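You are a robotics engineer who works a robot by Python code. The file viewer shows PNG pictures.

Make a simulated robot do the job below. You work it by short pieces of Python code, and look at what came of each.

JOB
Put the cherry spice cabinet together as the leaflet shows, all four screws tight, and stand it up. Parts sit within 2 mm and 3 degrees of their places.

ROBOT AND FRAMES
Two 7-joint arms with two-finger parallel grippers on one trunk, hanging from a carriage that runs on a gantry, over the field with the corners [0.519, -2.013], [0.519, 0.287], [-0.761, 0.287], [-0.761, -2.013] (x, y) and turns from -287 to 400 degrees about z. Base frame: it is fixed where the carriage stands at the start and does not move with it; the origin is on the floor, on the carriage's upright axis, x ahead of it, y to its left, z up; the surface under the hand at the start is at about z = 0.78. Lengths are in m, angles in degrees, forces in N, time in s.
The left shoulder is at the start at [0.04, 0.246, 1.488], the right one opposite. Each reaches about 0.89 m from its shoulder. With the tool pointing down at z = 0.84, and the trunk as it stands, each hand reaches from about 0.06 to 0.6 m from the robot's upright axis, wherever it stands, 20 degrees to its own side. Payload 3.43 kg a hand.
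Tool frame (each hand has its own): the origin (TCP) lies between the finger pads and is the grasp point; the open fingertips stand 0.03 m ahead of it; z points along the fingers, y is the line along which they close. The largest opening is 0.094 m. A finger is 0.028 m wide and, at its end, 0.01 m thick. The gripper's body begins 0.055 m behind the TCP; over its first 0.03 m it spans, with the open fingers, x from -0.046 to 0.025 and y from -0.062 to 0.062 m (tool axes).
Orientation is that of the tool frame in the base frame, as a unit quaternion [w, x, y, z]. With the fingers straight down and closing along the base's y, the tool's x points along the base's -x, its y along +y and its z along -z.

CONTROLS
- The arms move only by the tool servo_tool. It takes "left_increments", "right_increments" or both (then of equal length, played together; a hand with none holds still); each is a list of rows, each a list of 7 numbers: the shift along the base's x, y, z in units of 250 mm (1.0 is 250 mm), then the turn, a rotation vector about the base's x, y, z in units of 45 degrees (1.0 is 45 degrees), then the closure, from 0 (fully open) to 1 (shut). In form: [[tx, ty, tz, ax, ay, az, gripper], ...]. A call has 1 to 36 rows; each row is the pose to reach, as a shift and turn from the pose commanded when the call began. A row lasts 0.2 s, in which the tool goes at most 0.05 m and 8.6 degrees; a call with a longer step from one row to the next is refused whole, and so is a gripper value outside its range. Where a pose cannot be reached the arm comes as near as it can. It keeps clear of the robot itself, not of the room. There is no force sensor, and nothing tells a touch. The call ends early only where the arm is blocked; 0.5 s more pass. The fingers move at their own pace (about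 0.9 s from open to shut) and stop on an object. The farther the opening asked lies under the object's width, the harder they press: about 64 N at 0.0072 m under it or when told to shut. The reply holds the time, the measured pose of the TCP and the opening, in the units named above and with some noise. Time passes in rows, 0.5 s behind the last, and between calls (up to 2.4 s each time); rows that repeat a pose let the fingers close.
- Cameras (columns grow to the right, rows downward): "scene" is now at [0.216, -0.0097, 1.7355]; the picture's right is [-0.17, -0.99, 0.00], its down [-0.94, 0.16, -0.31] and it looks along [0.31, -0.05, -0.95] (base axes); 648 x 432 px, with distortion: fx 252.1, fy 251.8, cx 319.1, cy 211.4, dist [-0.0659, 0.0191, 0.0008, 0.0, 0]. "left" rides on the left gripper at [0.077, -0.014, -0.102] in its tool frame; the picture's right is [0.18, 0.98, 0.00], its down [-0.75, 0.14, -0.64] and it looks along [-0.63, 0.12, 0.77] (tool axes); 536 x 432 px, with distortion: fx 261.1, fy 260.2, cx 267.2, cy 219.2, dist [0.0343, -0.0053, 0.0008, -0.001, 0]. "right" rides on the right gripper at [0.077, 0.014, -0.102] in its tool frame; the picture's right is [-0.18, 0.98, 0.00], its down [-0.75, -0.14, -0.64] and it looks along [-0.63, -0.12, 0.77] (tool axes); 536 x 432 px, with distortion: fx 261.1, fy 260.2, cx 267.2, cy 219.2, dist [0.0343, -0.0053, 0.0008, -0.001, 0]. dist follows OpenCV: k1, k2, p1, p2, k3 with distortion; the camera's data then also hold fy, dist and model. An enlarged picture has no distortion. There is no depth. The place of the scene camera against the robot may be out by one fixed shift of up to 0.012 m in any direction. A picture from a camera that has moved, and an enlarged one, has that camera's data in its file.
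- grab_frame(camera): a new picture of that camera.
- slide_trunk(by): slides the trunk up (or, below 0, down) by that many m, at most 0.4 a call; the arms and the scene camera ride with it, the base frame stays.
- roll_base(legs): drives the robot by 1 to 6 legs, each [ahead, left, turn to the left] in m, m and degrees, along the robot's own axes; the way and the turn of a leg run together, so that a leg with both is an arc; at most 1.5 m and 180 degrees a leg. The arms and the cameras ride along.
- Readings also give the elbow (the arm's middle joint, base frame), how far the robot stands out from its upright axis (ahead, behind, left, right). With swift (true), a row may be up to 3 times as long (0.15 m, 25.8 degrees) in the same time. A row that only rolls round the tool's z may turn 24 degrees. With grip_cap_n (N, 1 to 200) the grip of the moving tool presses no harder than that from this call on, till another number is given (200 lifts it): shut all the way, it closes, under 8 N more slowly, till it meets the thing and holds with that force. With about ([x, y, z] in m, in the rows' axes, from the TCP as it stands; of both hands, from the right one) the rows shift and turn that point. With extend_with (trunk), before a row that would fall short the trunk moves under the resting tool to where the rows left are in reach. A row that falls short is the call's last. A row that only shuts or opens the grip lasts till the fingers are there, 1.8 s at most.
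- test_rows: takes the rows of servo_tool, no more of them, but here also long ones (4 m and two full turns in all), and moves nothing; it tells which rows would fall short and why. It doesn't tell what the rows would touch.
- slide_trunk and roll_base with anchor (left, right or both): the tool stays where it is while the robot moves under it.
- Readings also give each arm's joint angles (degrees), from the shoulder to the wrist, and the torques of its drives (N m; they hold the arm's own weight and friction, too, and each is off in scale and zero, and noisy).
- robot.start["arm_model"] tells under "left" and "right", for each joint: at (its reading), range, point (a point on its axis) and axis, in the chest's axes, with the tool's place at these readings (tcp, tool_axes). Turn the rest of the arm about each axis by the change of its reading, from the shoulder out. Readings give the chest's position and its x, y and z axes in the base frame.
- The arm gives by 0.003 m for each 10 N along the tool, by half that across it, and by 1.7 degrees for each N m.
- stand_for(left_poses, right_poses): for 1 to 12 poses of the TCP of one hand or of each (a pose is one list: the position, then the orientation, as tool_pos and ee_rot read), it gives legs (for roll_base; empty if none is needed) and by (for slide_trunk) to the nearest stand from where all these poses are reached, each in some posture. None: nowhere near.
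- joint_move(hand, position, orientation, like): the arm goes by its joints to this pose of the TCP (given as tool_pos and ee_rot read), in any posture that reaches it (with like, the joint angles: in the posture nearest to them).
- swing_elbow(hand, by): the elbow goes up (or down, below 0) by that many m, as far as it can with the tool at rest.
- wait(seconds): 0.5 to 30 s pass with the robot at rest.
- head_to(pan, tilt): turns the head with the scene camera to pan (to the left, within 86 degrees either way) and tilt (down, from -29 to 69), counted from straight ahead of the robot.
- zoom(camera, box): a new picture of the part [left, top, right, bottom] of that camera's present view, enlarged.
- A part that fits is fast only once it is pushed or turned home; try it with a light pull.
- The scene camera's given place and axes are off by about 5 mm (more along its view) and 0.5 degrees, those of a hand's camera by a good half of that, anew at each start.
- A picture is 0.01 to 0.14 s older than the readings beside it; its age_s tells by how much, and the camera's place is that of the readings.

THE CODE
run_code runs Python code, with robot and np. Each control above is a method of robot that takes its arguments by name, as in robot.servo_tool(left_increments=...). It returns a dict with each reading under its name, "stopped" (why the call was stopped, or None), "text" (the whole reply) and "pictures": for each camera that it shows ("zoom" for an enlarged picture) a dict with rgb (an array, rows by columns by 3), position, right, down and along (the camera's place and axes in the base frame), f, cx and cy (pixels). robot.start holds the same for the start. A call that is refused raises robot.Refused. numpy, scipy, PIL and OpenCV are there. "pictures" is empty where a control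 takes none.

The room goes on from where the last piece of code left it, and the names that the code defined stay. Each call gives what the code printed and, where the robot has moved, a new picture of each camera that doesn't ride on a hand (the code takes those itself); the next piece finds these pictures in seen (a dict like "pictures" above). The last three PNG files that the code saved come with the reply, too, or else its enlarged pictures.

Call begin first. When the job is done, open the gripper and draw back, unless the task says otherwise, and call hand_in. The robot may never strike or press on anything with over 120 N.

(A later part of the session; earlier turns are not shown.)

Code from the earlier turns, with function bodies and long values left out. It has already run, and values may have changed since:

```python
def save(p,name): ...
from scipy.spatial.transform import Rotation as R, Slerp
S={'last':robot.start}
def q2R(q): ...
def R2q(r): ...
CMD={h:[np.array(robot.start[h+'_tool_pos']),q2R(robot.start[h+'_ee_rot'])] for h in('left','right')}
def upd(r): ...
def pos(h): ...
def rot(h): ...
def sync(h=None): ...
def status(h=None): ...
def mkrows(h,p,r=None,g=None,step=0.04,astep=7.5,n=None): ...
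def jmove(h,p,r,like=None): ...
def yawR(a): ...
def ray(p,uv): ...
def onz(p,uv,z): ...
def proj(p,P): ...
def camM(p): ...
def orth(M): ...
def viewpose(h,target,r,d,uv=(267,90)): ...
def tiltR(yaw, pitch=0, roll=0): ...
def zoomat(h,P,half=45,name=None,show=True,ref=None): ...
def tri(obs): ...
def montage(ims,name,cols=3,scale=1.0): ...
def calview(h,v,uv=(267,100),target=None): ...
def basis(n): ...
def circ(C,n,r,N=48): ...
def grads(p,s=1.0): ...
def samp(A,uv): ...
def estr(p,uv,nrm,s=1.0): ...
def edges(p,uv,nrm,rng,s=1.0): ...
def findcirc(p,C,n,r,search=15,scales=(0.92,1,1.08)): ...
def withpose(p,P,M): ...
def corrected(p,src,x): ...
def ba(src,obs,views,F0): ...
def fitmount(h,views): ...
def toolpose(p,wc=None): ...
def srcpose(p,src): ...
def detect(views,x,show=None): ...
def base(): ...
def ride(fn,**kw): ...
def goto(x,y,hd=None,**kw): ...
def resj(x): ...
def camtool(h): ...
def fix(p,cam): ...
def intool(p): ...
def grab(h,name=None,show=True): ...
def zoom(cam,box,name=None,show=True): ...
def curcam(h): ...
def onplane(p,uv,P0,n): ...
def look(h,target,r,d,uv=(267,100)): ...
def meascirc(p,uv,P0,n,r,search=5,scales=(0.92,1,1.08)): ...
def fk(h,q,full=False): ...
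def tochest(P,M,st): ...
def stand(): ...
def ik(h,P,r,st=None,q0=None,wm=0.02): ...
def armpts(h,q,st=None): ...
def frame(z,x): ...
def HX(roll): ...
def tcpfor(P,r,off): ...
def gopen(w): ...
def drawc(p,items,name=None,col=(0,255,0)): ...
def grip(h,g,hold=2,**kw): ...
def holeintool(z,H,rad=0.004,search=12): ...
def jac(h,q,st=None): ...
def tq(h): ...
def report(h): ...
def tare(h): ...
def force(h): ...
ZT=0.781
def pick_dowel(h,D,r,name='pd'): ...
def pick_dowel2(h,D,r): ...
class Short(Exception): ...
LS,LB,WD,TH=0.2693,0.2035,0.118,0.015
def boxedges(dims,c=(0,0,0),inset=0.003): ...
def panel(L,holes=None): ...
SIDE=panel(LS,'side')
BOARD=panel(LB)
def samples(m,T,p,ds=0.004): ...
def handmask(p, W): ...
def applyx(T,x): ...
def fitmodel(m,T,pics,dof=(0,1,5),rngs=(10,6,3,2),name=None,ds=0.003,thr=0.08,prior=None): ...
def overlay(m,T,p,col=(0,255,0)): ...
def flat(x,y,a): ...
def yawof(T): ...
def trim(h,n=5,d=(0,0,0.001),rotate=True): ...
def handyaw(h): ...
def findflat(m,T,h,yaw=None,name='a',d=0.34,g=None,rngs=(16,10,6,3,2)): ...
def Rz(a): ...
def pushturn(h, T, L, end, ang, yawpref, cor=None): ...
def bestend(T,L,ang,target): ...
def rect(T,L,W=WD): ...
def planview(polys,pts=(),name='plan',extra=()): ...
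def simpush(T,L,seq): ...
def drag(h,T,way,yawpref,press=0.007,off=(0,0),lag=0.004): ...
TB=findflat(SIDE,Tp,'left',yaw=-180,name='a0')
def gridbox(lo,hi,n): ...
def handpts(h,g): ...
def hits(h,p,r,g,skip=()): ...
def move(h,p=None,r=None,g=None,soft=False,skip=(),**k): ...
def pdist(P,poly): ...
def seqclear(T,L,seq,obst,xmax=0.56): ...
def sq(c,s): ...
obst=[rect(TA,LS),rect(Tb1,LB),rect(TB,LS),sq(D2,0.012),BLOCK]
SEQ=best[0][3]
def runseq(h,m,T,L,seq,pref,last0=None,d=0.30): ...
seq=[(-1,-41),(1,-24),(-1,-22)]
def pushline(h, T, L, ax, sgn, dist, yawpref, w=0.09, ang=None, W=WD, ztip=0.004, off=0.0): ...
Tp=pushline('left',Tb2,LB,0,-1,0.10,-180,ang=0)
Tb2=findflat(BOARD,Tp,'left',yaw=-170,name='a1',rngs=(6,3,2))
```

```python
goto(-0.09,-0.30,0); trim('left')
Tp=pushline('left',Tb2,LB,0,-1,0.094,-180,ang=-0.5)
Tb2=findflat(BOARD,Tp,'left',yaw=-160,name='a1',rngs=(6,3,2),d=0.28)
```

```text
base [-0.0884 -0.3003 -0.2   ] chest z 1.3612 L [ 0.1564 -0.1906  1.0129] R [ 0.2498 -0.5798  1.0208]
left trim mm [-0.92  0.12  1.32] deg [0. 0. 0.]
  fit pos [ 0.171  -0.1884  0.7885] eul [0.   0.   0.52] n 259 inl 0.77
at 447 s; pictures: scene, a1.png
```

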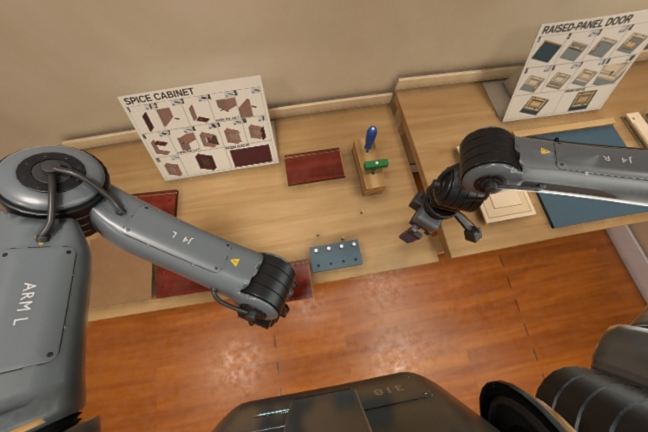

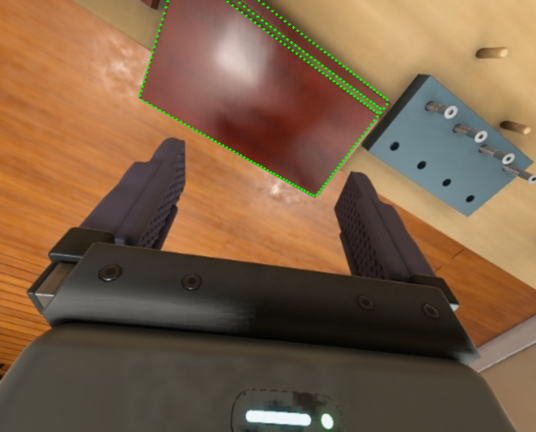

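```python
Lp=[([0.118,-0.188,0.7885],HX(-90),[-10,15,-40,90,45,10,-80]),([0.195,-0.055,0.90],HX(180),[-5,15,-45,100,45,0,5]),([0.20,-0.19,0.885],HX(0),[10,25,-65,95,60,-10,-155])]
Rp=[([0.225,-0.19,1.07],tiltR(110),[60,60,-80,110,-60,-20,20]),([0.247,-0.36,0.86],tiltR(0),[40,68,-75,112,-60,-28,110]),([0.478,-0.553,0.91],tiltR(90),[60,50,-90,60,-60,-10,30])]
for st in[(-0.2,-0.3,0,1.3),(-0.15,-0.3,0,1.3),(-0.2,-0.35,0,1.3),(-0.15,-0.36,15,1.3),(-0.2,-0.36,15,1.3),(-0.15,-0.36,15,1.36),(-0.12,-0.38,25,1.36)]:
    print(st)
    for h,PP in(('left',Lp),('right',Rp)):
        for P,r,q0 in PP:
            q,e,mg=ik(h,P,r,np.array(st),q0); print('   ',h,np.round(q),round(e,3),round(mg),armpts(h,q,np.array(st))[[3,4]].round(2).tolist())
```

```text
(-0.2, -0.3, 0, 1.3)
    left [-26.  10. -44.  86.  50.  28. -76.] 0.0 33 [[-0.29, -0.01, 0.99], [-0.14, -0.2, 0.82]]
    left [-25.  34. -37. 112.  48.   6.  20.] 0.0 32 [[-0.26, 0.12, 1.03], [-0.07, -0.06, 0.91]]
    left [ -10.   22.  -59.  102.   62.    4. -169.] 0.0 22 [[-0.2, 0.05, 0.98], [-0.07, -0.19, 0.89]]
    right [ 116.  -11. -114.   87.  -62.   27.   78.] 0.0 12 [[0.14, -0.46, 1.43], [0.19, -0.2, 1.33]]
    right [  80.   16. -108.   89.  -69.  -10.  163.] 0.0 15 [[0.17, -0.61, 1.23], [0.26, -0.36, 1.13]]
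    right [  86.    4. -146.   27.  -53.   45.   41.] 0.001 1 [[0.18, -0.55, 1.25], [0.44, -0.51, 1.15]]
(-0.15, -0.3, 0, 1.3)
    left [-32.  11. -44.  88.  52.  33. -76.] 0.0 32 [[-0.27, -0.01, 1.0], [-0.14, -0.2, 0.83]]
    left [-32.  36. -39. 115.  52.  10.  19.] 0.0 29 [[-0.24, 0.13, 1.04], [-0.07, -0.06, 0.91]]
    left [ -18.   22.  -59.  106.   62.    9. -172.] 0.0 22 [[-0.19, 0.05, 0.99], [-0.07, -0.19, 0.9]]
    right [ 118.  -10. -111.   97.  -61.   24.   87.] 0.0 13 [[0.19, -0.46, 1.44], [0.19, -0.2, 1.33]]
    right [  79.   18. -109.   99.  -70.  -13.  171.] 0.001 14 [[0.21, -0.62, 1.23], [0.26, -0.36, 1.13]]
    right [  85.   20. -108.   48.  -72.   10.   30.] 0.0 12 [[0.22, -0.64, 1.26], [0.47, -0.54, 1.18]]
(-0.2, -0.35, 0, 1.3)
    left [-28.  16. -41.  89.  49.  27. -72.] 0.0 35 [[-0.29, -0.03, 1.0], [-0.14, -0.2, 0.82]]
    left [-27.  41. -34. 111.  48.   6.  27.] 0.0 33 [[-0.26, 0.11, 1.05], [-0.07, -0.06, 0.91]]
    left [ -12.   28.  -56.  105.   60.    3. -164.] 0.0 24 [[-0.21, 0.03, 0.99], [-0.07, -0.19, 0.89]]
    right [ 115.  -19. -114.   76.  -64.   31.   77.] 0.0 4 [[0.13, -0.46, 1.42], [0.19, -0.19, 1.33]]
    right [  79.    8. -107.   83.  -71.   -9.  165.] 0.0 13 [[0.17, -0.62, 1.22], [0.26, -0.36, 1.13]]
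    right [  86.   -2. -147.   25.  -52.   47.   45.] 0.002 0 [[0.18, -0.57, 1.25], [0.44, -0.51, 1.15]]
(-0.15, -0.36, 15, 1.3)
    left [-23.  22. -52.  90.  46.  26. -72.] 0.0 38 [[-0.3, -0.04, 0.99], [-0.14, -0.2, 0.82]]
    left [-14.  44. -48. 110.  43.   6.  27.] 0.0 34 [[-0.27, 0.09, 1.04], [-0.07, -0.06, 0.91]]
    left [  -2.   30.  -71.  104.   58.    2. -163.] 0.0 26 [[-0.22, 0.03, 0.99], [-0.07, -0.19, 0.89]]
    right [ 117.   -3. -113.   98.  -61.   24.   97.] 0.0 20 [[0.23, -0.46, 1.44], [0.2, -0.2, 1.33]]
    right [ 59.  30. -83. 102. -84. -27. 172.] 1.284 0 [[0.25, -0.65, 1.14], [0.29, -0.38, 1.11]]
    right [  85.   43. -106.   73.  -71.    2.   46.] 0.002 13 [[0.26, -0.72, 1.27], [0.48, -0.55, 1.18]]
(-0.2, -0.36, 15, 1.3)
    left [-17.  19. -52.  87.  44.  23. -72.] 0.0 40 [[-0.32, -0.05, 0.98], [-0.14, -0.2, 0.82]]
    left [ -8.  40. -47. 106.  38.   3.  28.] 0.0 38 [[-0.29, 0.08, 1.03], [-0.07, -0.06, 0.9]]
    left [   6.   28.  -74.   99.   58.   -3. -159.] 0.0 26 [[-0.22, 0.03, 0.99], [-0.07, -0.19, 0.88]]
    right [ 116.   -3. -116.   90.  -63.   26.   88.] 0.0 20 [[0.19, -0.47, 1.43], [0.19, -0.2, 1.33]]
    right [ 71.  27. -96.  96. -77. -18. 172.] 0.001 7 [[0.22, -0.63, 1.2], [0.27, -0.36, 1.12]]
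    right [  83.   34. -104.   53.  -73.    6.   35.] 0.002 11 [[0.23, -0.67, 1.26], [0.47, -0.55, 1.18]]
(-0.15, -0.36, 15, 1.36)
    left [-20.  14. -48.  73.  44.  36. -68.] 0.0 37 [[-0.28, -0.08, 1.04], [-0.14, -0.21, 0.83]]
    left [-14.  37. -46.  98.  41.  14.  29.] 0.0 43 [[-0.27, 0.06, 1.08], [-0.07, -0.06, 0.92]]
    left [  -3.   26.  -71.   90.   58.    8. -156.] 0.0 26 [[-0.21, 0.0, 1.04], [-0.07, -0.19, 0.9]]
    right [ 108.   -4. -115.   96.  -63.   15.   95.] 0.001 19 [[0.25, -0.45, 1.45], [0.21, -0.2, 1.34]]
    right [ 62.  26. -97.  96. -73. -27. 172.] 0.001 11 [[0.25, -0.63, 1.21], [0.28, -0.36, 1.12]]
    right [  77.   40. -102.   65.  -67.   -1.   42.] 0.001 17 [[0.26, -0.7, 1.29], [0.48, -0.55, 1.18]]
(-0.12, -0.38, 25, 1.36)
    left [-16.  19. -55.  74.  41.  35. -67.] 0.0 42 [[-0.29, -0.09, 1.04], [-0.14, -0.21, 0.83]]
    left [ -7.  39. -53.  96.  35.  16.  31.] 0.0 48 [[-0.28, 0.03, 1.08], [-0.07, -0.07, 0.92]]
    left [   4.   28.  -80.   91.   56.    8. -153.] 0.0 28 [[-0.22, -0.01, 1.05], [-0.07, -0.2, 0.89]]
    right [ 108.    3. -114.  105.  -63.   12.  105.] 0.001 21 [[0.31, -0.44, 1.45], [0.21, -0.2, 1.34]]
    right [ 39.  35. -70. 104. -84. -42. 172.] 1.024 0 [[0.27, -0.66, 1.14], [0.3, -0.38, 1.1]]
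    right [  74.   58. -100.   86.  -65.   -7.   52.] 0.001 19 [[0.31, -0.75, 1.3], [0.49, -0.56, 1.18]]
at 447 s; pictures: none, as the robot has not moved
```

```python
ride(robot.slide_trunk,by=0.03)
goto(-0.16,-0.36,15)
print(S['last']['left_joint angles'])
q,e,mg=ik('left',[0.04,-0.12,0.93],HX(-90),None,[-20,14,-48,73,44,36,-68]); print(q,e,mg)
jmove('left',[0.04,-0.12,0.93],HX(-90),like=q)
print(S['last']['text'])
```

```text
base [-0.0887 -0.3003 -0.2   ] chest z 1.3913 L [ 0.1477 -0.2017  0.9845] R [ 0.2489 -0.5807  1.0509]
base [-0.1594 -0.3585 14.8   ] chest z 1.3913 L [ 0.044  -0.2019  0.9857] R [ 0.2413 -0.5427  1.0512]
[87.8, 10.3, -123.1, 134.5, -73.1, -29.5, 52.9]
[-32.1819  37.7366 -51.724  104.7134  52.4538  26.0284 -68.2298] 4.53574481998283e-05 31.546234589711048
left jmove err [-0.2  0.4 -0.2] None [-32.6, 37.7, -51.3, 104.9, 51.9, 26.3, -68.6]
clock: 455.1
left_tool_pos: [0.0398, -0.1196, 0.9298]
left_ee_rot: [0.502, 0.5, 0.499, 0.499]
left_opening: 0.0904
left_joint angles: [-32.6, 37.7, -51.3, 104.9, 51.9, 26.3, -68.6]
left_joint torques: [-2.56, 3.69, 1.48, 6.18, 0.83, 0.73, 0.37]
left_elbow: [-0.3634, 0.0382, 1.1435]
right_tool_pos: [0.2414, -0.5423, 1.0512]
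right_ee_rot: [0.003, -0.497, 0.868, 0.002]
right_opening: 0.0935
right_joint angles: [95.1, 62.0, -111.9, 130.7, -74.8, -9.5, 112.2]
right_joint torques: [11.8, -0.17, 8.68, 1.19, -0.03, 0.22, 0.05]
right_elbow: [0.195, -0.8131, 1.3946]
trunk travel left (down, up): [-0.544, 0.237]
robot x, y, heading: [-0.1594, -0.3585, 14.8]
stands out: [0.408, 0.172, 0.516, 0.605]
chest position: [-0.1573, -0.3575, 1.3909]
chest axes: [[0.9664, 0.2569, 0.0], [-0.2569, 0.9664, 0.0], [0.0, 0.0, 1.0]]
head pan, tilt: [-9.8, 71.7]
at 455 s; pictures: scene
```

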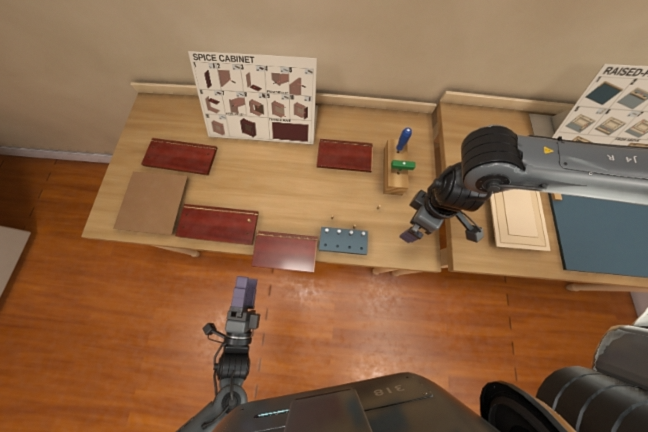

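```python
move('left',[0.03,-0.188,0.7885],HX(-90),g=gopen(0.05),hold=1)
p=grab('left'); z=zoom('left',[190,0,400,169])
montage([overlay(BOARD,Tb2,p),overlay(BOARD,Tb2,z)],'m',2); print(S['last']['left_joint angles'],S['last']['left_elbow'])
```

```text
left at [ 0.0313 -0.1893  0.7899] err mm [ 1.3 -1.3  1.4] ang 0.2 open 0.0505
[-24.8, 11.8, -48.3, 63.4, 51.4, 46.2, -61.0] [-0.3127, -0.0948, 1.0748]
at 456 s; pictures: scene, m.png
```

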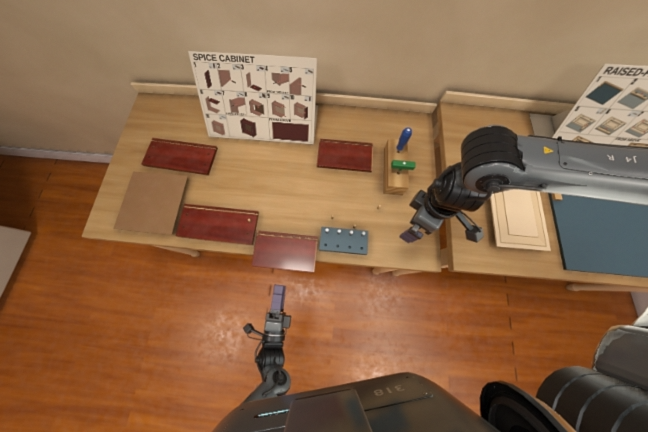

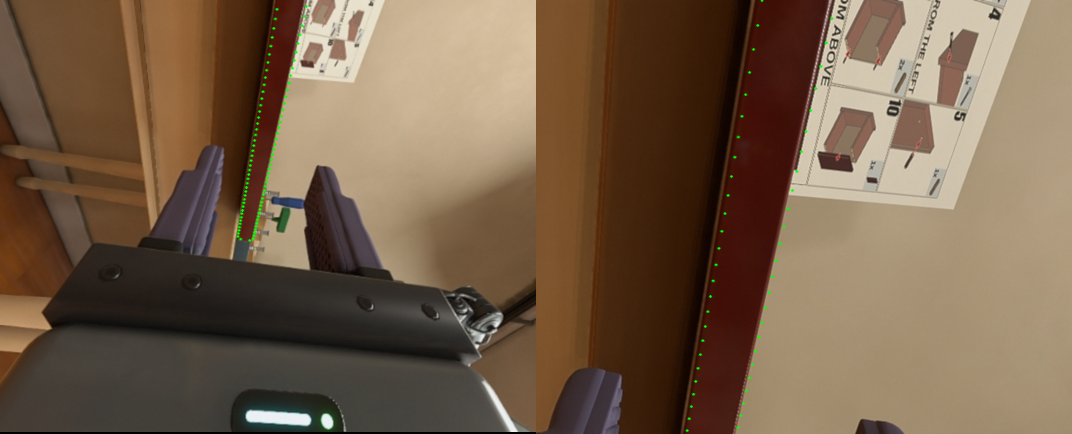

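```python
r=R.from_euler('z',0.5,degrees=True)*HX(-90)
move('left',[0.09,-0.1885,0.788],r,g=gopen(0.04),step=0.02,quiet=True)
move('left',[0.117,-0.1885,0.788],r,step=0.01,hold=1); tare('left')
grip('left',gopen(0.017),3); grip('left',1.0,3); report('left'); print(force('left'))
a=grab('left')
move('left',[0.117,-0.1885,0.83],r,step=0.01,hold=1); report('left'); print(force('left'))
b=grab('left'); montage([a,b],'m',2)
```

```text
left at [ 0.1192 -0.1876  0.7882] err mm [2.2 0.9 0.2] ang 0.2 open 0.0403
left opening 0.0203 None
left opening 0.0199 None
left cmd [ 0.117  -0.1885  0.788 ] read-cmd [2.2 0.8 0.2] rot [ 0.   -0.11 -0.16] tq [ 1.39 -2.16  0.87  4.56  0.72  0.6   0.28] open 0.0199
[-0.8559  0.1322  2.9267  0.0824  0.4999  0.0057]
left at [ 0.1169 -0.1886  0.8292] err mm [-0.1 -0.1 -0.8] ang 0.2 open 0.0199
left cmd [ 0.117  -0.1885  0.83  ] read-cmd [-0.1 -0.1 -0.8] rot [-0.    0.11 -0.16] tq [ 1.78 -1.47  0.51  7.07  1.03  1.23  0.36] open 0.0199
[ 0.4854 -1.5558 -3.7854  0.0473 -0.0546  0.4161]
at 462 s; pictures: scene, m.png
```

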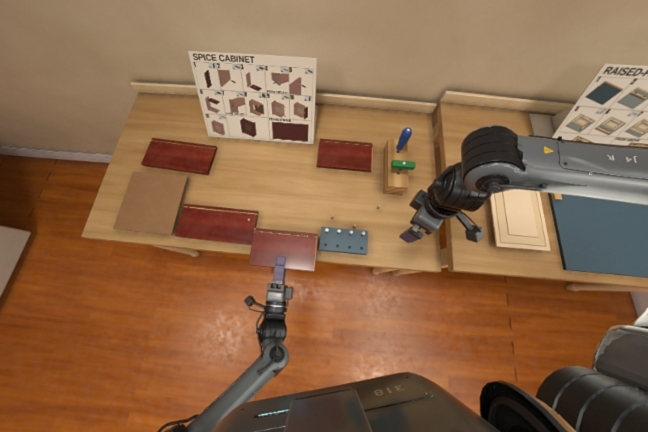

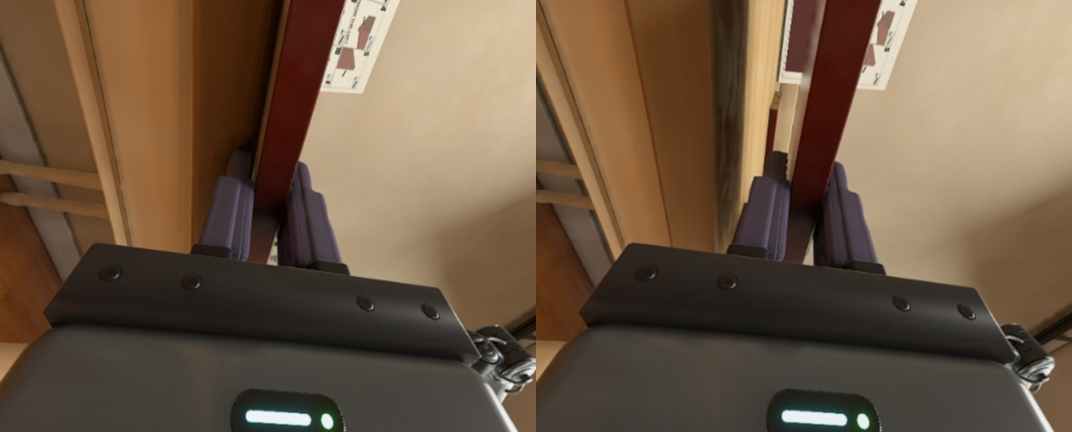

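```python
z1=zoom('left',[200,120,350,241])
trim('right')
move('right',[0.25,-0.45,0.98],tiltR(90,20))
look('right',[0.125,-0.1885,0.83],tiltR(100,50),0.28,(267,120))
p=grab('right'); z2=zoomat('right',[0.125,-0.1885,0.83],50)
montage([z1,p,z2],'m',3)
```

```text
right trim mm [0.18 0.64 0.18] deg [ 0.06 -0.1  -0.  ]
right at [ 0.2514 -0.4501  0.9799] err mm [ 1.4 -0.1 -0.1] ang 0.3 open 0.0935
at 468 s; pictures: scene, m.png
```

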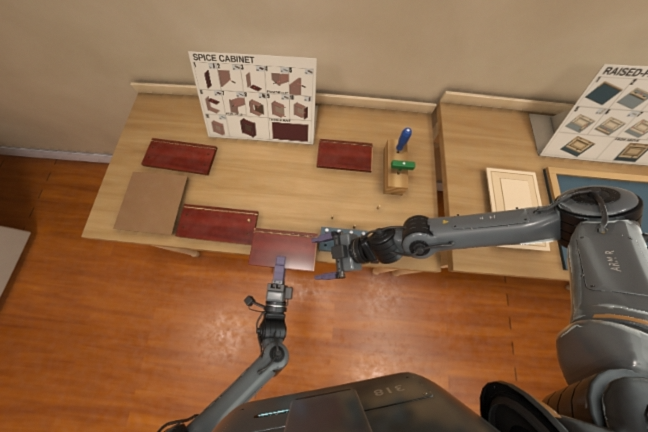

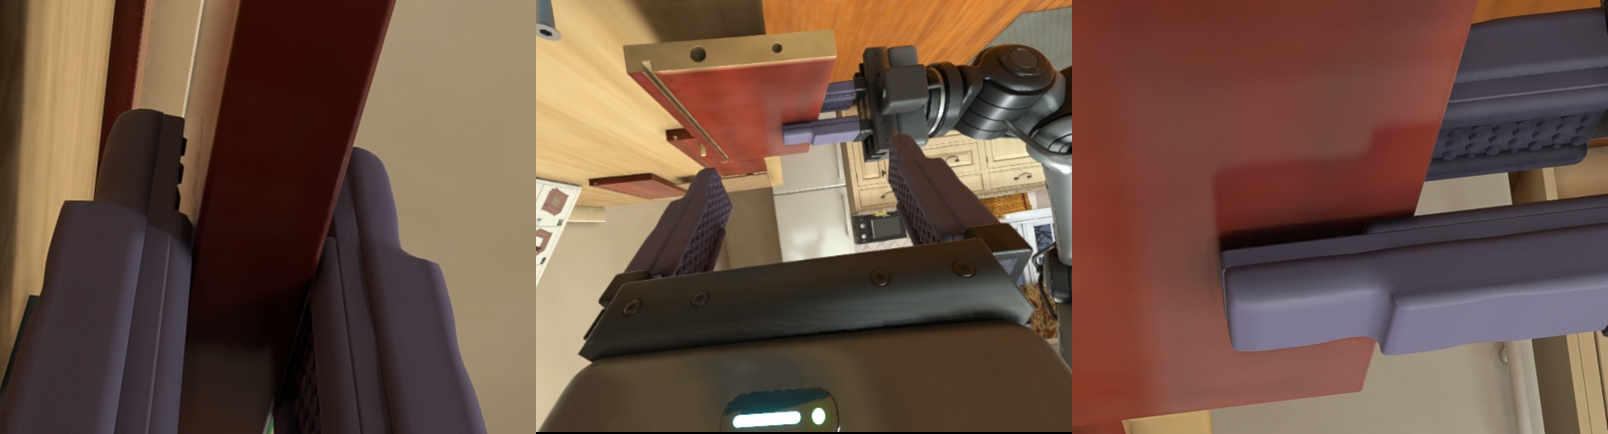

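```python
for s in(-1,1):
    BOARD['circ']+=[(np.array([0.020,s*LB/2,0]),np.array([0,s*1.,0]),0.0042),(np.array([-0.025,s*LB/2,0]),np.array([0,s*1.,0]),0.0027)]
def compose(A,B): return (A[0]+A[1]@B[0],A[1]@B[1])
def inv(A): return (-A[1].T@A[0],A[1].T)
def handT(h): return (0.5*(CMD[h][0]+pos(h)),rot(h).as_matrix())
def cmdT(h): return (CMD[h][0].copy(),CMD[h][1].as_matrix())
Tg=(Tb2[0]+[0,0,0.0415],Tb2[1])
z3=zoom('right',[70,10,310,203])
Tg=fitmodel(BOARD,Tg,[p,z3],dof=range(6),rngs=(8,5,3,2),name='a')
G=compose(inv(cmdT('left')),Tg); print(G)
move('right',[0.27,-0.48,1.0],tiltR(90,20))
move('left',[0.15,-0.13,0.97],HX(-90),step=0.025)
move('left',[0.17,-0.08,0.97],HX(-180),step=0.025)
move('left',[0.191,-0.055,0.935],HX(-180),step=0.02,hold=1)
print(S['last']['left_joint angles'])
```

```text
fit pos [ 0.1716 -0.19    0.8294] eul [-0.2   0.2   0.07] n 600 inl 0.74
(array([-0.002 , -0.0006,  0.0546]), array([[-0.0074,  1.    ,  0.0034],
       [-0.0034, -0.0035,  1.    ],
       [ 1.    ,  0.0074,  0.0035]]))
right at [ 0.2685 -0.482   0.9993] err mm [-1.5 -2.  -0.7] ang 0.3 open 0.0935
left at [ 0.15   -0.1306  0.9701] err mm [ 0.  -0.6  0.1] ang 0.2 open 0.0199
left at [ 0.1705 -0.0801  0.9687] err mm [ 0.5 -0.1 -1.3] ang 0.2 open 0.0199
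left at [ 0.1918 -0.0534  0.9342] err mm [ 0.8  1.6 -0.8] ang 0.0 open 0.0199
[-21.6, 29.6, -31.4, 99.6, 26.6, 17.4, 21.3]
at 475 s; pictures: scene, a.png
```

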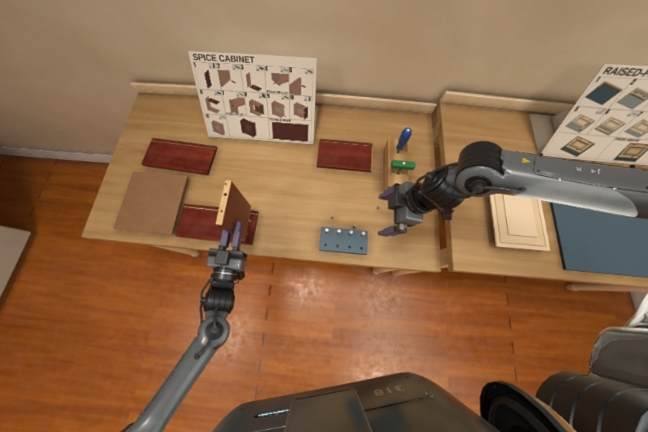

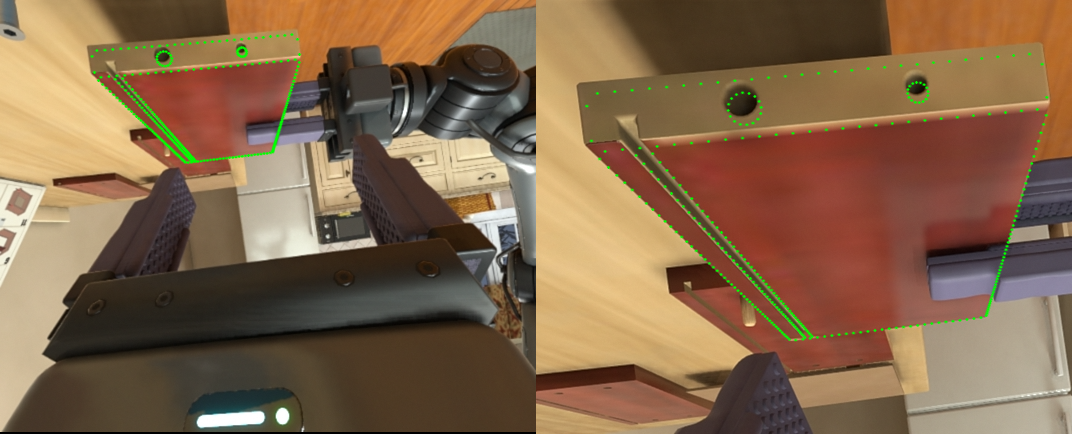

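```python
pts=[(578-536,84),(1043-536,43),(584-536,142),(1049-536,101),(742-536,101),(917-536,86)]
for yy in(-0.2915,-0.2900):
    Q=onplane(z3,pts,[0,yy,0],np.array([0,1.,0])); print(Q); print('w',np.linalg.norm(Q[0]-Q[1]),np.linalg.norm(Q[2]-Q[3]),'t',Q[2,2]-Q[0,2],Q[3,2]-Q[1,2])
print(z3['position'])
move('right',[0.24,-0.30,0.90],tiltR(90,45))
p=grab('right','a'); print(p['position'])
```

```text
[[ 0.2322 -0.2915  0.8192]
 [ 0.1115 -0.2915  0.8197]
 [ 0.2326 -0.2915  0.8342]
 [ 0.1121 -0.2915  0.8355]
 [ 0.1921 -0.2915  0.8276]
 [ 0.1466 -0.2915  0.828 ]]
w 0.12067121111745514 0.12047870288017236 t 0.014965141810273197 0.01576909540110949
[[ 0.2329 -0.29    0.8181]
 [ 0.1111 -0.29    0.8186]
 [ 0.2333 -0.29    0.8332]
 [ 0.1117 -0.29    0.8345]
 [ 0.1925 -0.29    0.8265]
 [ 0.1465 -0.29    0.827 ]]
w 0.12183980262104915 0.12164543011565822 t 0.015110065669142414 0.015921804823136987
[ 0.1562 -0.4464  0.9322]
right at [ 0.2374 -0.3026  0.8986] err mm [-2.6 -2.6 -1.4] ang 0.3 open 0.0935
[ 0.2242 -0.4266  0.9172]
at 477 s; pictures: scene, a.png
```

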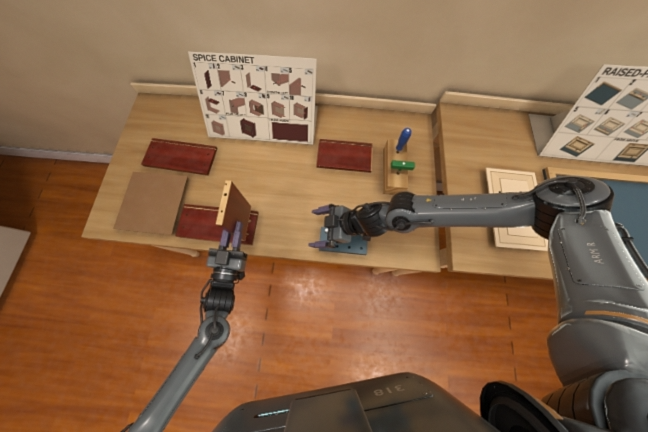

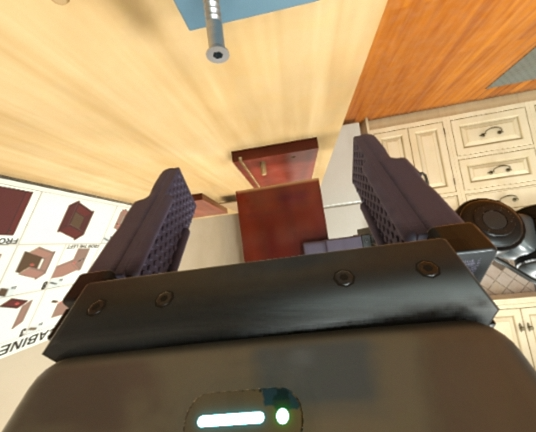

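```python
move('left',[0.191,-0.055,0.923],HX(-180),step=0.01,hold=1)
J=np.array([0.245,-0.055,0.81])
V=[]
for yaw,pit,d in[(90,40,0.24),(125,35,0.24),(65,40,0.27)]:
    r=tiltR(yaw,pit); P=viewpose('right',J,r,d,(267,130)); print(P)
    move('right',P,r,g=0,hold=1); V.append((grab('right'),zoomat('right',[J+[0.062,-0.02,-0.03],J+[-0.062,-0.02,-0.03],J+[0.062,0,0.03],J+[-0.062,0,0.03]],6)))
montage([v[0] for v in V]+[v[1] for v in V],'m',3)
```

```text
left at [ 0.1912 -0.0547  0.9223] err mm [ 0.2  0.3 -0.7] ang 0.0 open 0.0199
[ 0.2435 -0.1393  0.9004]
right at [ 0.2432 -0.1409  0.9018] err mm [-0.3 -1.6  1.4] ang 0.3 open 0.0935
[ 0.2874 -0.1182  0.9074]
right at [ 0.2888 -0.1185  0.9063] err mm [ 1.4 -0.3 -1.1] ang 0.2 open 0.0935
[ 0.1952 -0.1536  0.915 ]
right at [ 0.195  -0.1545  0.9158] err mm [-0.2 -0.9  0.8] ang 0.3 open 0.0935
at 483 s; pictures: scene, m.png
```

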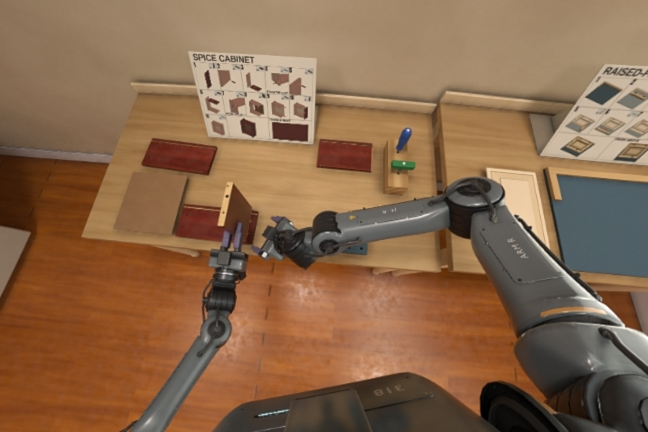

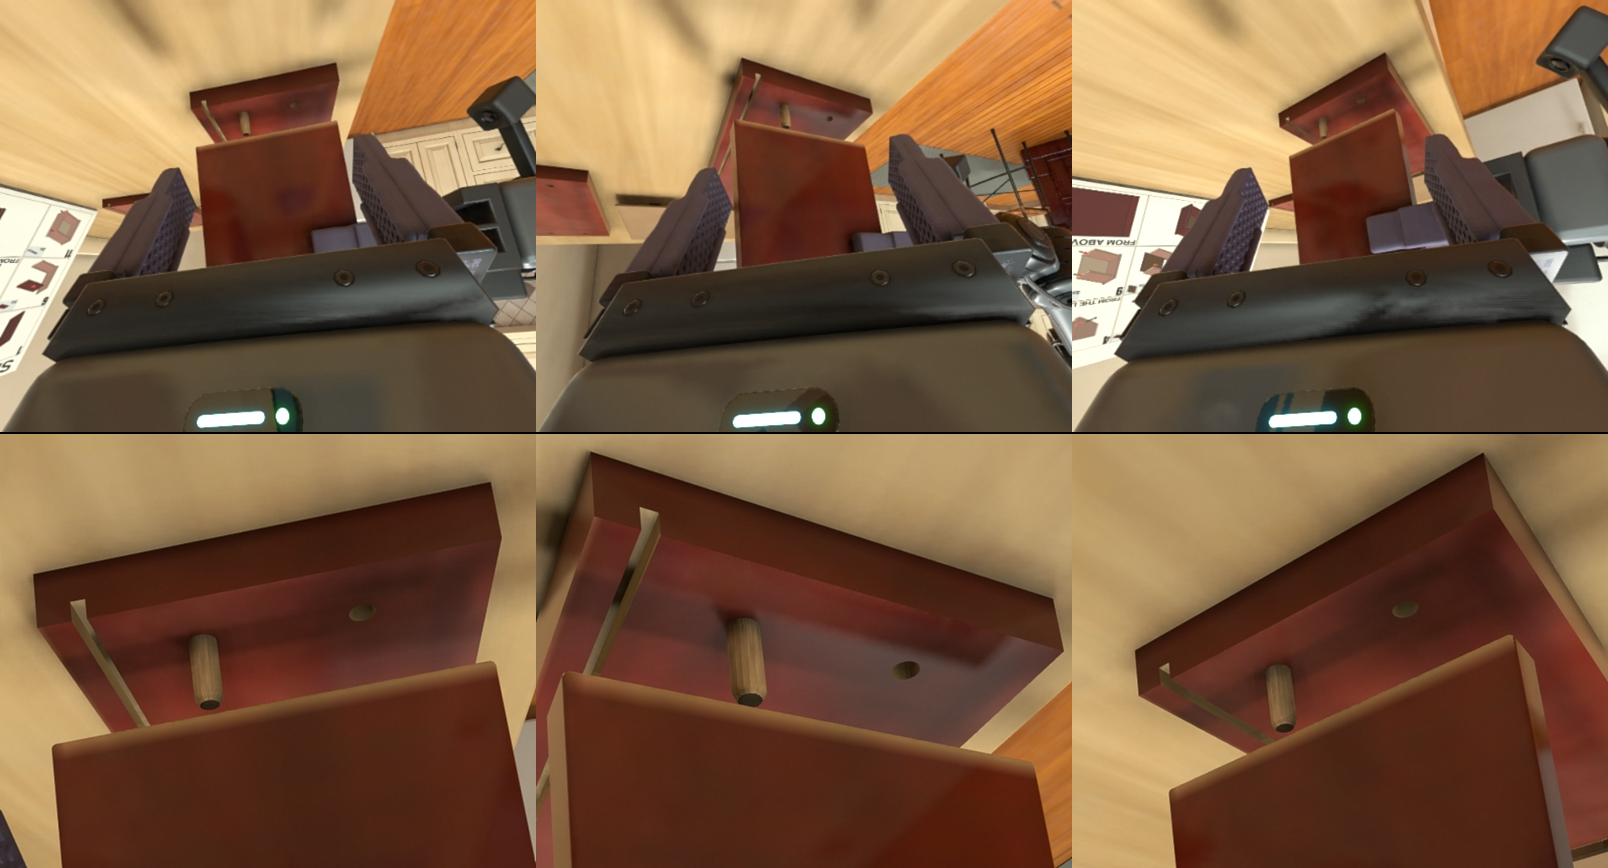

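```python
def shifted(p,d):
    q=dict(p); q['position']=p['position']+d
    if 'TP' in p: q['TP']=p['TP']+d
    return q
def relfit(mref,Tref,m,T,V,dofref=(0,1,5),name='a',rngs=(8,5,3,2)):
    zs=[v[-1] for v in V]
    Tref=fitmodel(mref,Tref,zs,dof=dofref,rngs=rngs); W=[]
    for v in V:
        T1=fitmodel(mref,Tref,[v[-1]],dof=(0,1,2),rngs=(4,2)); d=Tref[0]-T1[0]; W+=[shifted(q,d) for q in v]
    T=fitmodel(m,T,W,dof=range(6),rngs=rngs)
    ims=[]
    for q in W[len(V[0])-1::len(V[0])]:
        q2=dict(q); q2['rgb']=overlay(mref,Tref,q,(0,255,255)); ims.append(overlay(m,T,q2))
    montage(ims,name,3)
    rel=compose(inv(Tref),T); print('rel pos',rel[0]*1000,'rel R',rel[1].round(4).tolist())
    return Tref,T,W
Tg=compose(cmdT('left'),G)
TB,Tg,W=relfit(SIDE,TB,BOARD,Tg,V,rngs=(10,6,3,2))
hole=Tg[0]+Tg[1]@np.array([0.020,LB/2,0]); pil=Tg[0]+Tg[1]@np.array([-0.025,LB/2,0])
print('hole in B',(TB[1].T@(hole-TB[0]))*1000,'pilot in B',(TB[1].T@(pil-TB[0]))*1000)
Xd,e=tri([(W[1],(210,705-434)),(W[3],(750-536,700-434)),(W[5],(1285-1072,727-434))]); print('dowel top in B',TB[1].T@(Xd-TB[0])*1000,e)
for uv in([(52,745-434),(563-536,673-434),(1169-1072,790-434)],[(494,661-434),(1034-536,763-434),(1512-1072,635-434)]):
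    X,e=tri([(W[1],uv[0]),(W[3],uv[1]),(W[5],uv[2])]); print('corner in B',TB[1].T@(X-TB[0])*1000,e)
```

```text
fit pos [0.2445 0.0573 0.7885] eul [ 0.    0.   -0.38] n 414 inl 0.57
  fit pos [0.2441 0.0555 0.7897] eul [ 0.    0.   -0.38] n 151 inl 0.82
  fit pos [0.2453 0.0548 0.7907] eul [ 0.    0.   -0.38] n 179 inl 0.65
  fit pos [0.2412 0.0544 0.7908] eul [ 0.    0.   -0.38] n 234 inl 0.75
  fit pos [ 0.2471 -0.0563  0.9227] eul [-90.    -0.24   0.4 ] n 465 inl 0.79
rel pos [   3.332  -113.536   134.2164] rel R [[0.9999, 0.0041, -0.0136], [0.0136, 0.0001, 0.9999], [0.0042, -1.0, 0.0001]]
hole in B [  23.7522 -113.2509   32.5503] pilot in B [ -21.2433 -113.861    32.3635]
dowel top in B [  19.5567 -114.4926   26.0668] [0.0002 0.0001 0.0002]
corner in B [  62.611  -120.0987   33.0593] [0.0003 0.0003 0.    ]
corner in B [ -54.762  -121.706    32.5981] [0.0005 0.0002 0.0004]
at 483 s; pictures: a.png
```

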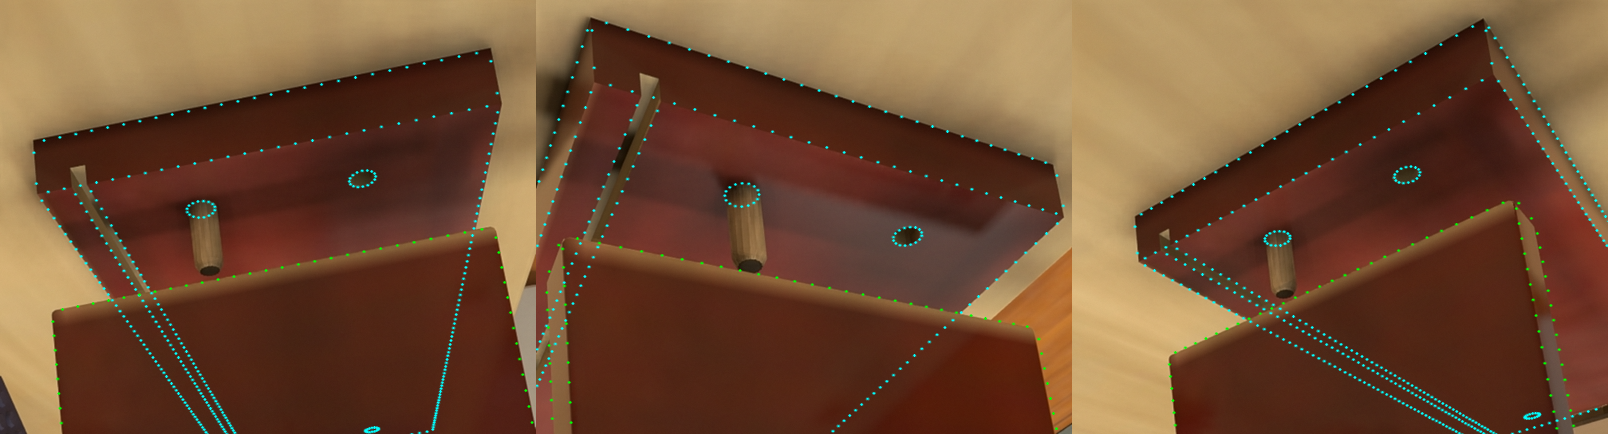

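```python
def correct(h,Tnow,Twant,**k):
    D=compose(Twant,inv(Tnow)); H=(Tnow[0]-cmdT(h)[0])
    # rigid correction applied about the part's measured place
    Rn=D[1]@CMD[h][1].as_matrix(); Pn=Twant[0]+D[1]@(CMD[h][0]-Tnow[0])
    return move(h,Pn,R.from_matrix(orth(Rn)),**k)
RB1=np.array([[1,0,0],[0,0,1],[0,-1,0.]])
def boardat(TS,gap,end=-1): return compose(TS,(np.array([0,end*0.1147,TH/2+LB/2+gap]),RB1 if end==-1 else np.array([[1,0,0],[0,0,-1],[0,1,0.]])))
Tw=boardat(TB,0.0215)
correct('left',Tg,Tw,hold=1,step=0.005)
def jviews(J,views,zlo=-0.03,zhi=0.03):
    V=[]
    for yaw,pit,d in views:
        r=tiltR(yaw,pit); P=viewpose('right',J,r,d,(267,130))
        move('right',P,r,g=0,hold=1,quiet=True); V.append((grab('right'),zoomat('right',[J+[0.062,-0.02,zlo],J+[-0.062,-0.02,zlo],J+[0.062,0,zhi],J+[-0.062,0,zhi]],6)))
    return V
V=jviews(J,[(70,40,0.27),(95,40,0.24),(125,35,0.24)])
TB,Tg,W=relfit(SIDE,TB,BOARD,Tw,V,rngs=(8,5,3,2))
def inB(T,TB,q): return TB[1].T@(T[0]+T[1]@np.array(q)-TB[0])*1000
print('hole',inB(Tg,TB,[0.02,LB/2,0]),'pilot',inB(Tg,TB,[-0.025,LB/2,0]))
```

```text
left at [ 0.1873 -0.0547  0.9201] err mm [-0.4  0.7  0.3] ang 0.2 open 0.0199
  fit pos [0.2432 0.0575 0.7885] eul [ 0.   0.  -0.2] n 404 inl 0.59
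  fit pos [0.2418 0.0558 0.7899] eul [ 0.   0.  -0.2] n 176 inl 0.70
  fit pos [0.243  0.0552 0.7898] eul [ 0.   0.  -0.2] n 178 inl 0.65
  fit pos [0.2438 0.0558 0.7909] eul [ 0.   0.  -0.2] n 200 inl 0.56
  fit pos [ 0.2425 -0.0545  0.9191] eul [-90.46  -0.03  -0.32] n 453 inl 0.78
rel pos [  -0.2456 -111.9803  130.6262] rel R [[1.0, 0.0005, 0.0021], [-0.0021, -0.008, 1.0], [0.0005, -1.0, -0.008]]
hole [  19.8014 -112.8333   28.8891] pilot [ -25.1985 -112.7404   28.8675]
at 488 s; pictures: scene, a.png
```

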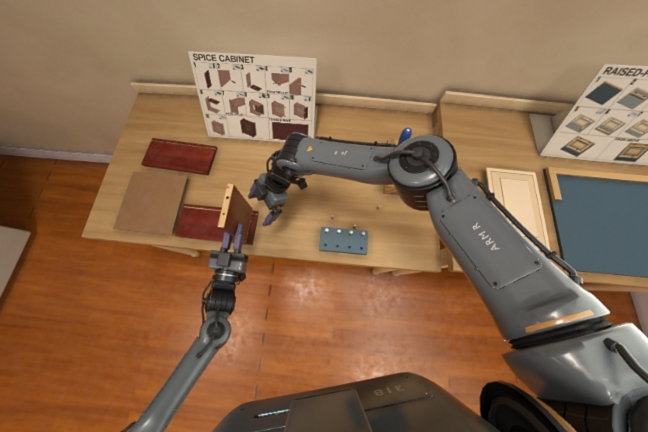

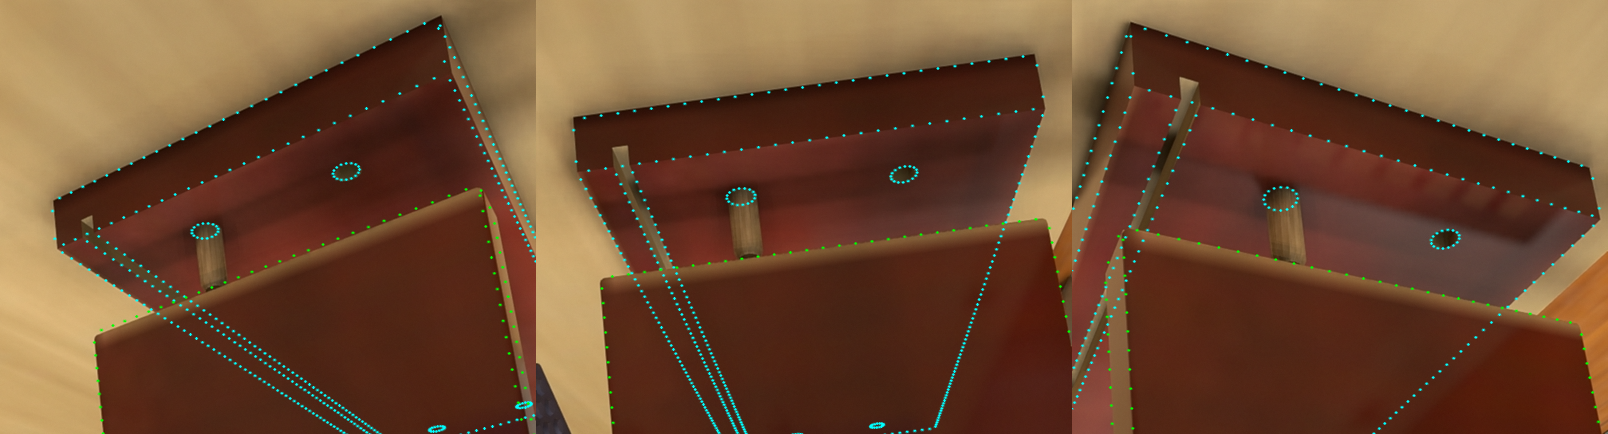

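```python
move('left',CMD['left'][0]+[0.0002,-0.0013,-0.001],hold=1); tare('left'); Z0=CMD['left'][0][2]
ims=[]
for i in range(4):
    move('left',CMD['left'][0]+[0,0,-0.002],hold=1,quiet=True); report('left'); w=force('left'); print('   F',np.round(w,1))
    ims.append(zoomat('right',[J+[0.062,-0.02,-0.03],J+[-0.062,-0.02,-0.03],J+[0.062,0,0.03],J+[-0.062,0,0.03]],6))
    if w[2]>12: break
montage(ims,'m',2)
```

```text
left at [ 0.1875 -0.0562  0.9192] err mm [-0.4  0.5  0.4] ang 0.3 open 0.0199
left cmd [ 0.1879 -0.0567  0.9168] read-cmd [-0.9  0.4 -0.4] rot [0.01 0.09 0.29] tq [4.44 3.34 4.03 8.47 0.9  1.2  0.33] open 0.0199
   F [ 0.3  0.3  0.1 -0.   0.   0. ]
left cmd [ 0.1879 -0.0567  0.9148] read-cmd [ 0.  -0.3 -0.7] rot [ 0.   -0.08  0.13] tq [4.14 3.82 4.69 8.89 1.04 1.22 0.29] open 0.0199
   F [ 1.5 -1.  -1.6 -0.1 -0.2  0.1]
left cmd [ 0.1879 -0.0567  0.9128] read-cmd [0.4 0.9 0.5] rot [ 0.08 -0.16  0.05] tq [4.38 3.62 3.79 7.78 0.77 0.77 0.38] open 0.0199
   F [-0.9  0.2  1.8 -0.  -0.1  0.1]
left cmd [ 0.1879 -0.0567  0.9108] read-cmd [-1.1  0.6  1.4] rot [-0.08 -0.16  0.21] tq [4.05 3.36 3.22 5.94 0.51 0.4  0.41] open 0.0199
   F [-2.7  0.8  6.5  0.1  0.3  0. ]
at 491 s; pictures: scene, m.png
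```

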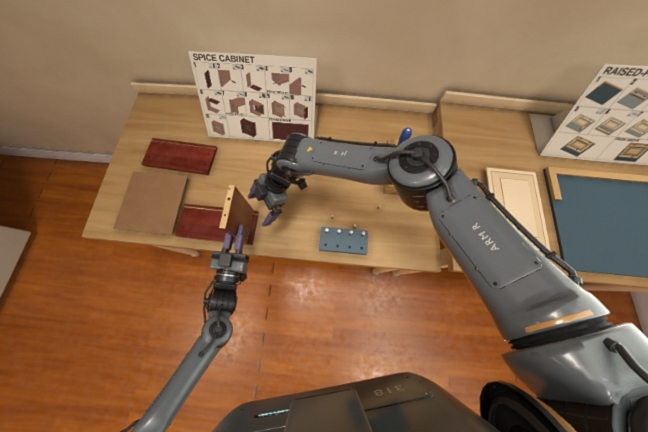

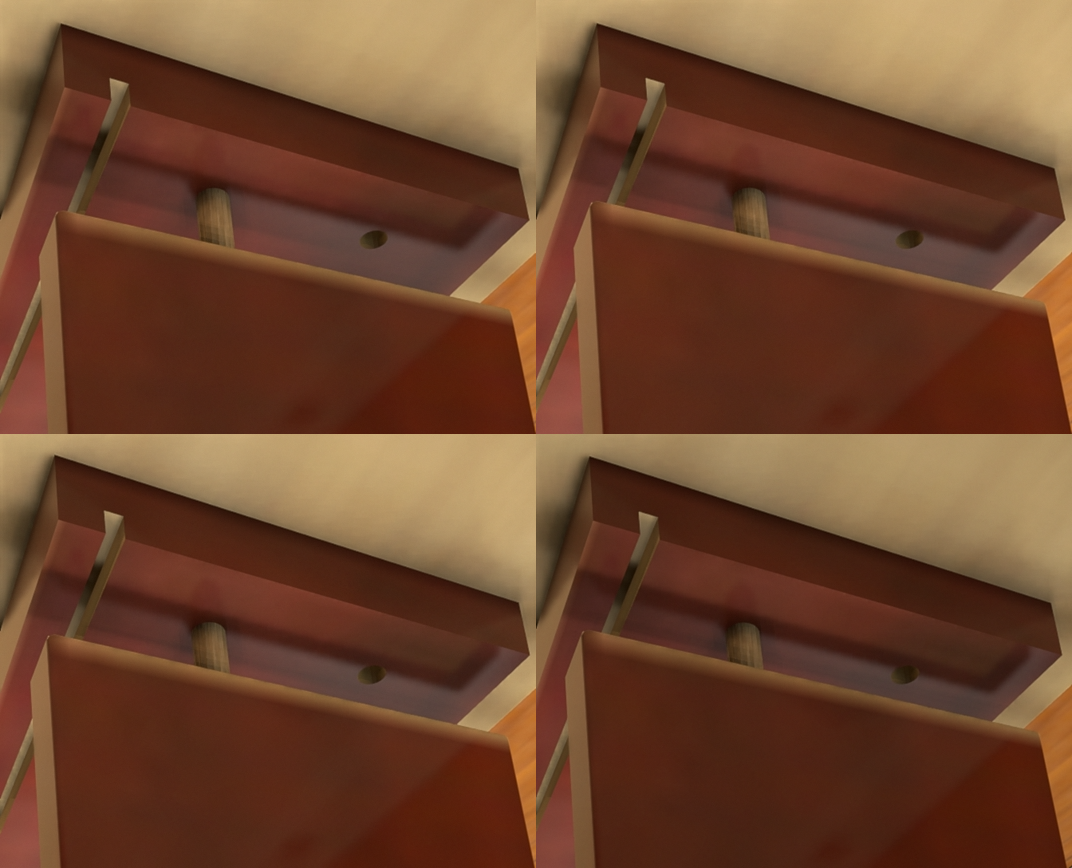

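```python
ims=[]
def jz(): return zoomat('right',[J+[0.062,-0.02,-0.03],J+[-0.062,-0.02,-0.03],J+[0.062,0,0.03],J+[-0.062,0,0.03]],6)
for i in range(6):
    move('left',CMD['left'][0]+[0,0,-0.002],hold=1,quiet=True); report('left'); w=force('left'); print('   F',np.round(w,1))
    ims.append(jz())
    if w[2]>12: break
montage(ims,'m',3)
```

```text
left cmd [ 0.1879 -0.0567  0.9088] read-cmd [-0.6 -0.5  2.2] rot [ 0.   -0.24  0.13] tq [ 3.43  3.78  3.67  5.83  0.24 -0.38  0.33] open 0.0199
   F [-3.5  0.5  6.7 -0.1 -0.3  0.1]
left cmd [ 0.1879 -0.0567  0.9068] read-cmd [-0.4 -0.   3.2] rot [ 0.   -0.4   0.29] tq [ 2.91  3.72  2.73  3.68 -0.04 -0.63  0.34] open 0.0199
   F [-4.6  1.  11.8  0.   0.2  0.1]
left cmd [ 0.1879 -0.0567  0.9048] read-cmd [-0.1  0.5  4.6] rot [ 0.   -0.4   0.29] tq [ 2.14  3.96  2.72  3.96 -0.39 -1.03  0.23] open 0.0199
   F [-4.   1.2 11.1 -0.2 -0.3  0.2]
left cmd [ 0.1879 -0.0567  0.9028] read-cmd [-0.1 -0.3  3.9] rot [ 0.   -0.4   0.29] tq [ 0.99  3.99  2.07  2.95 -0.48 -1.16  0.42] open 0.0199
   F [-2.5  0.7 12.9 -0.  -0.1  0.2]
at 493 s; pictures: scene, m.png
```

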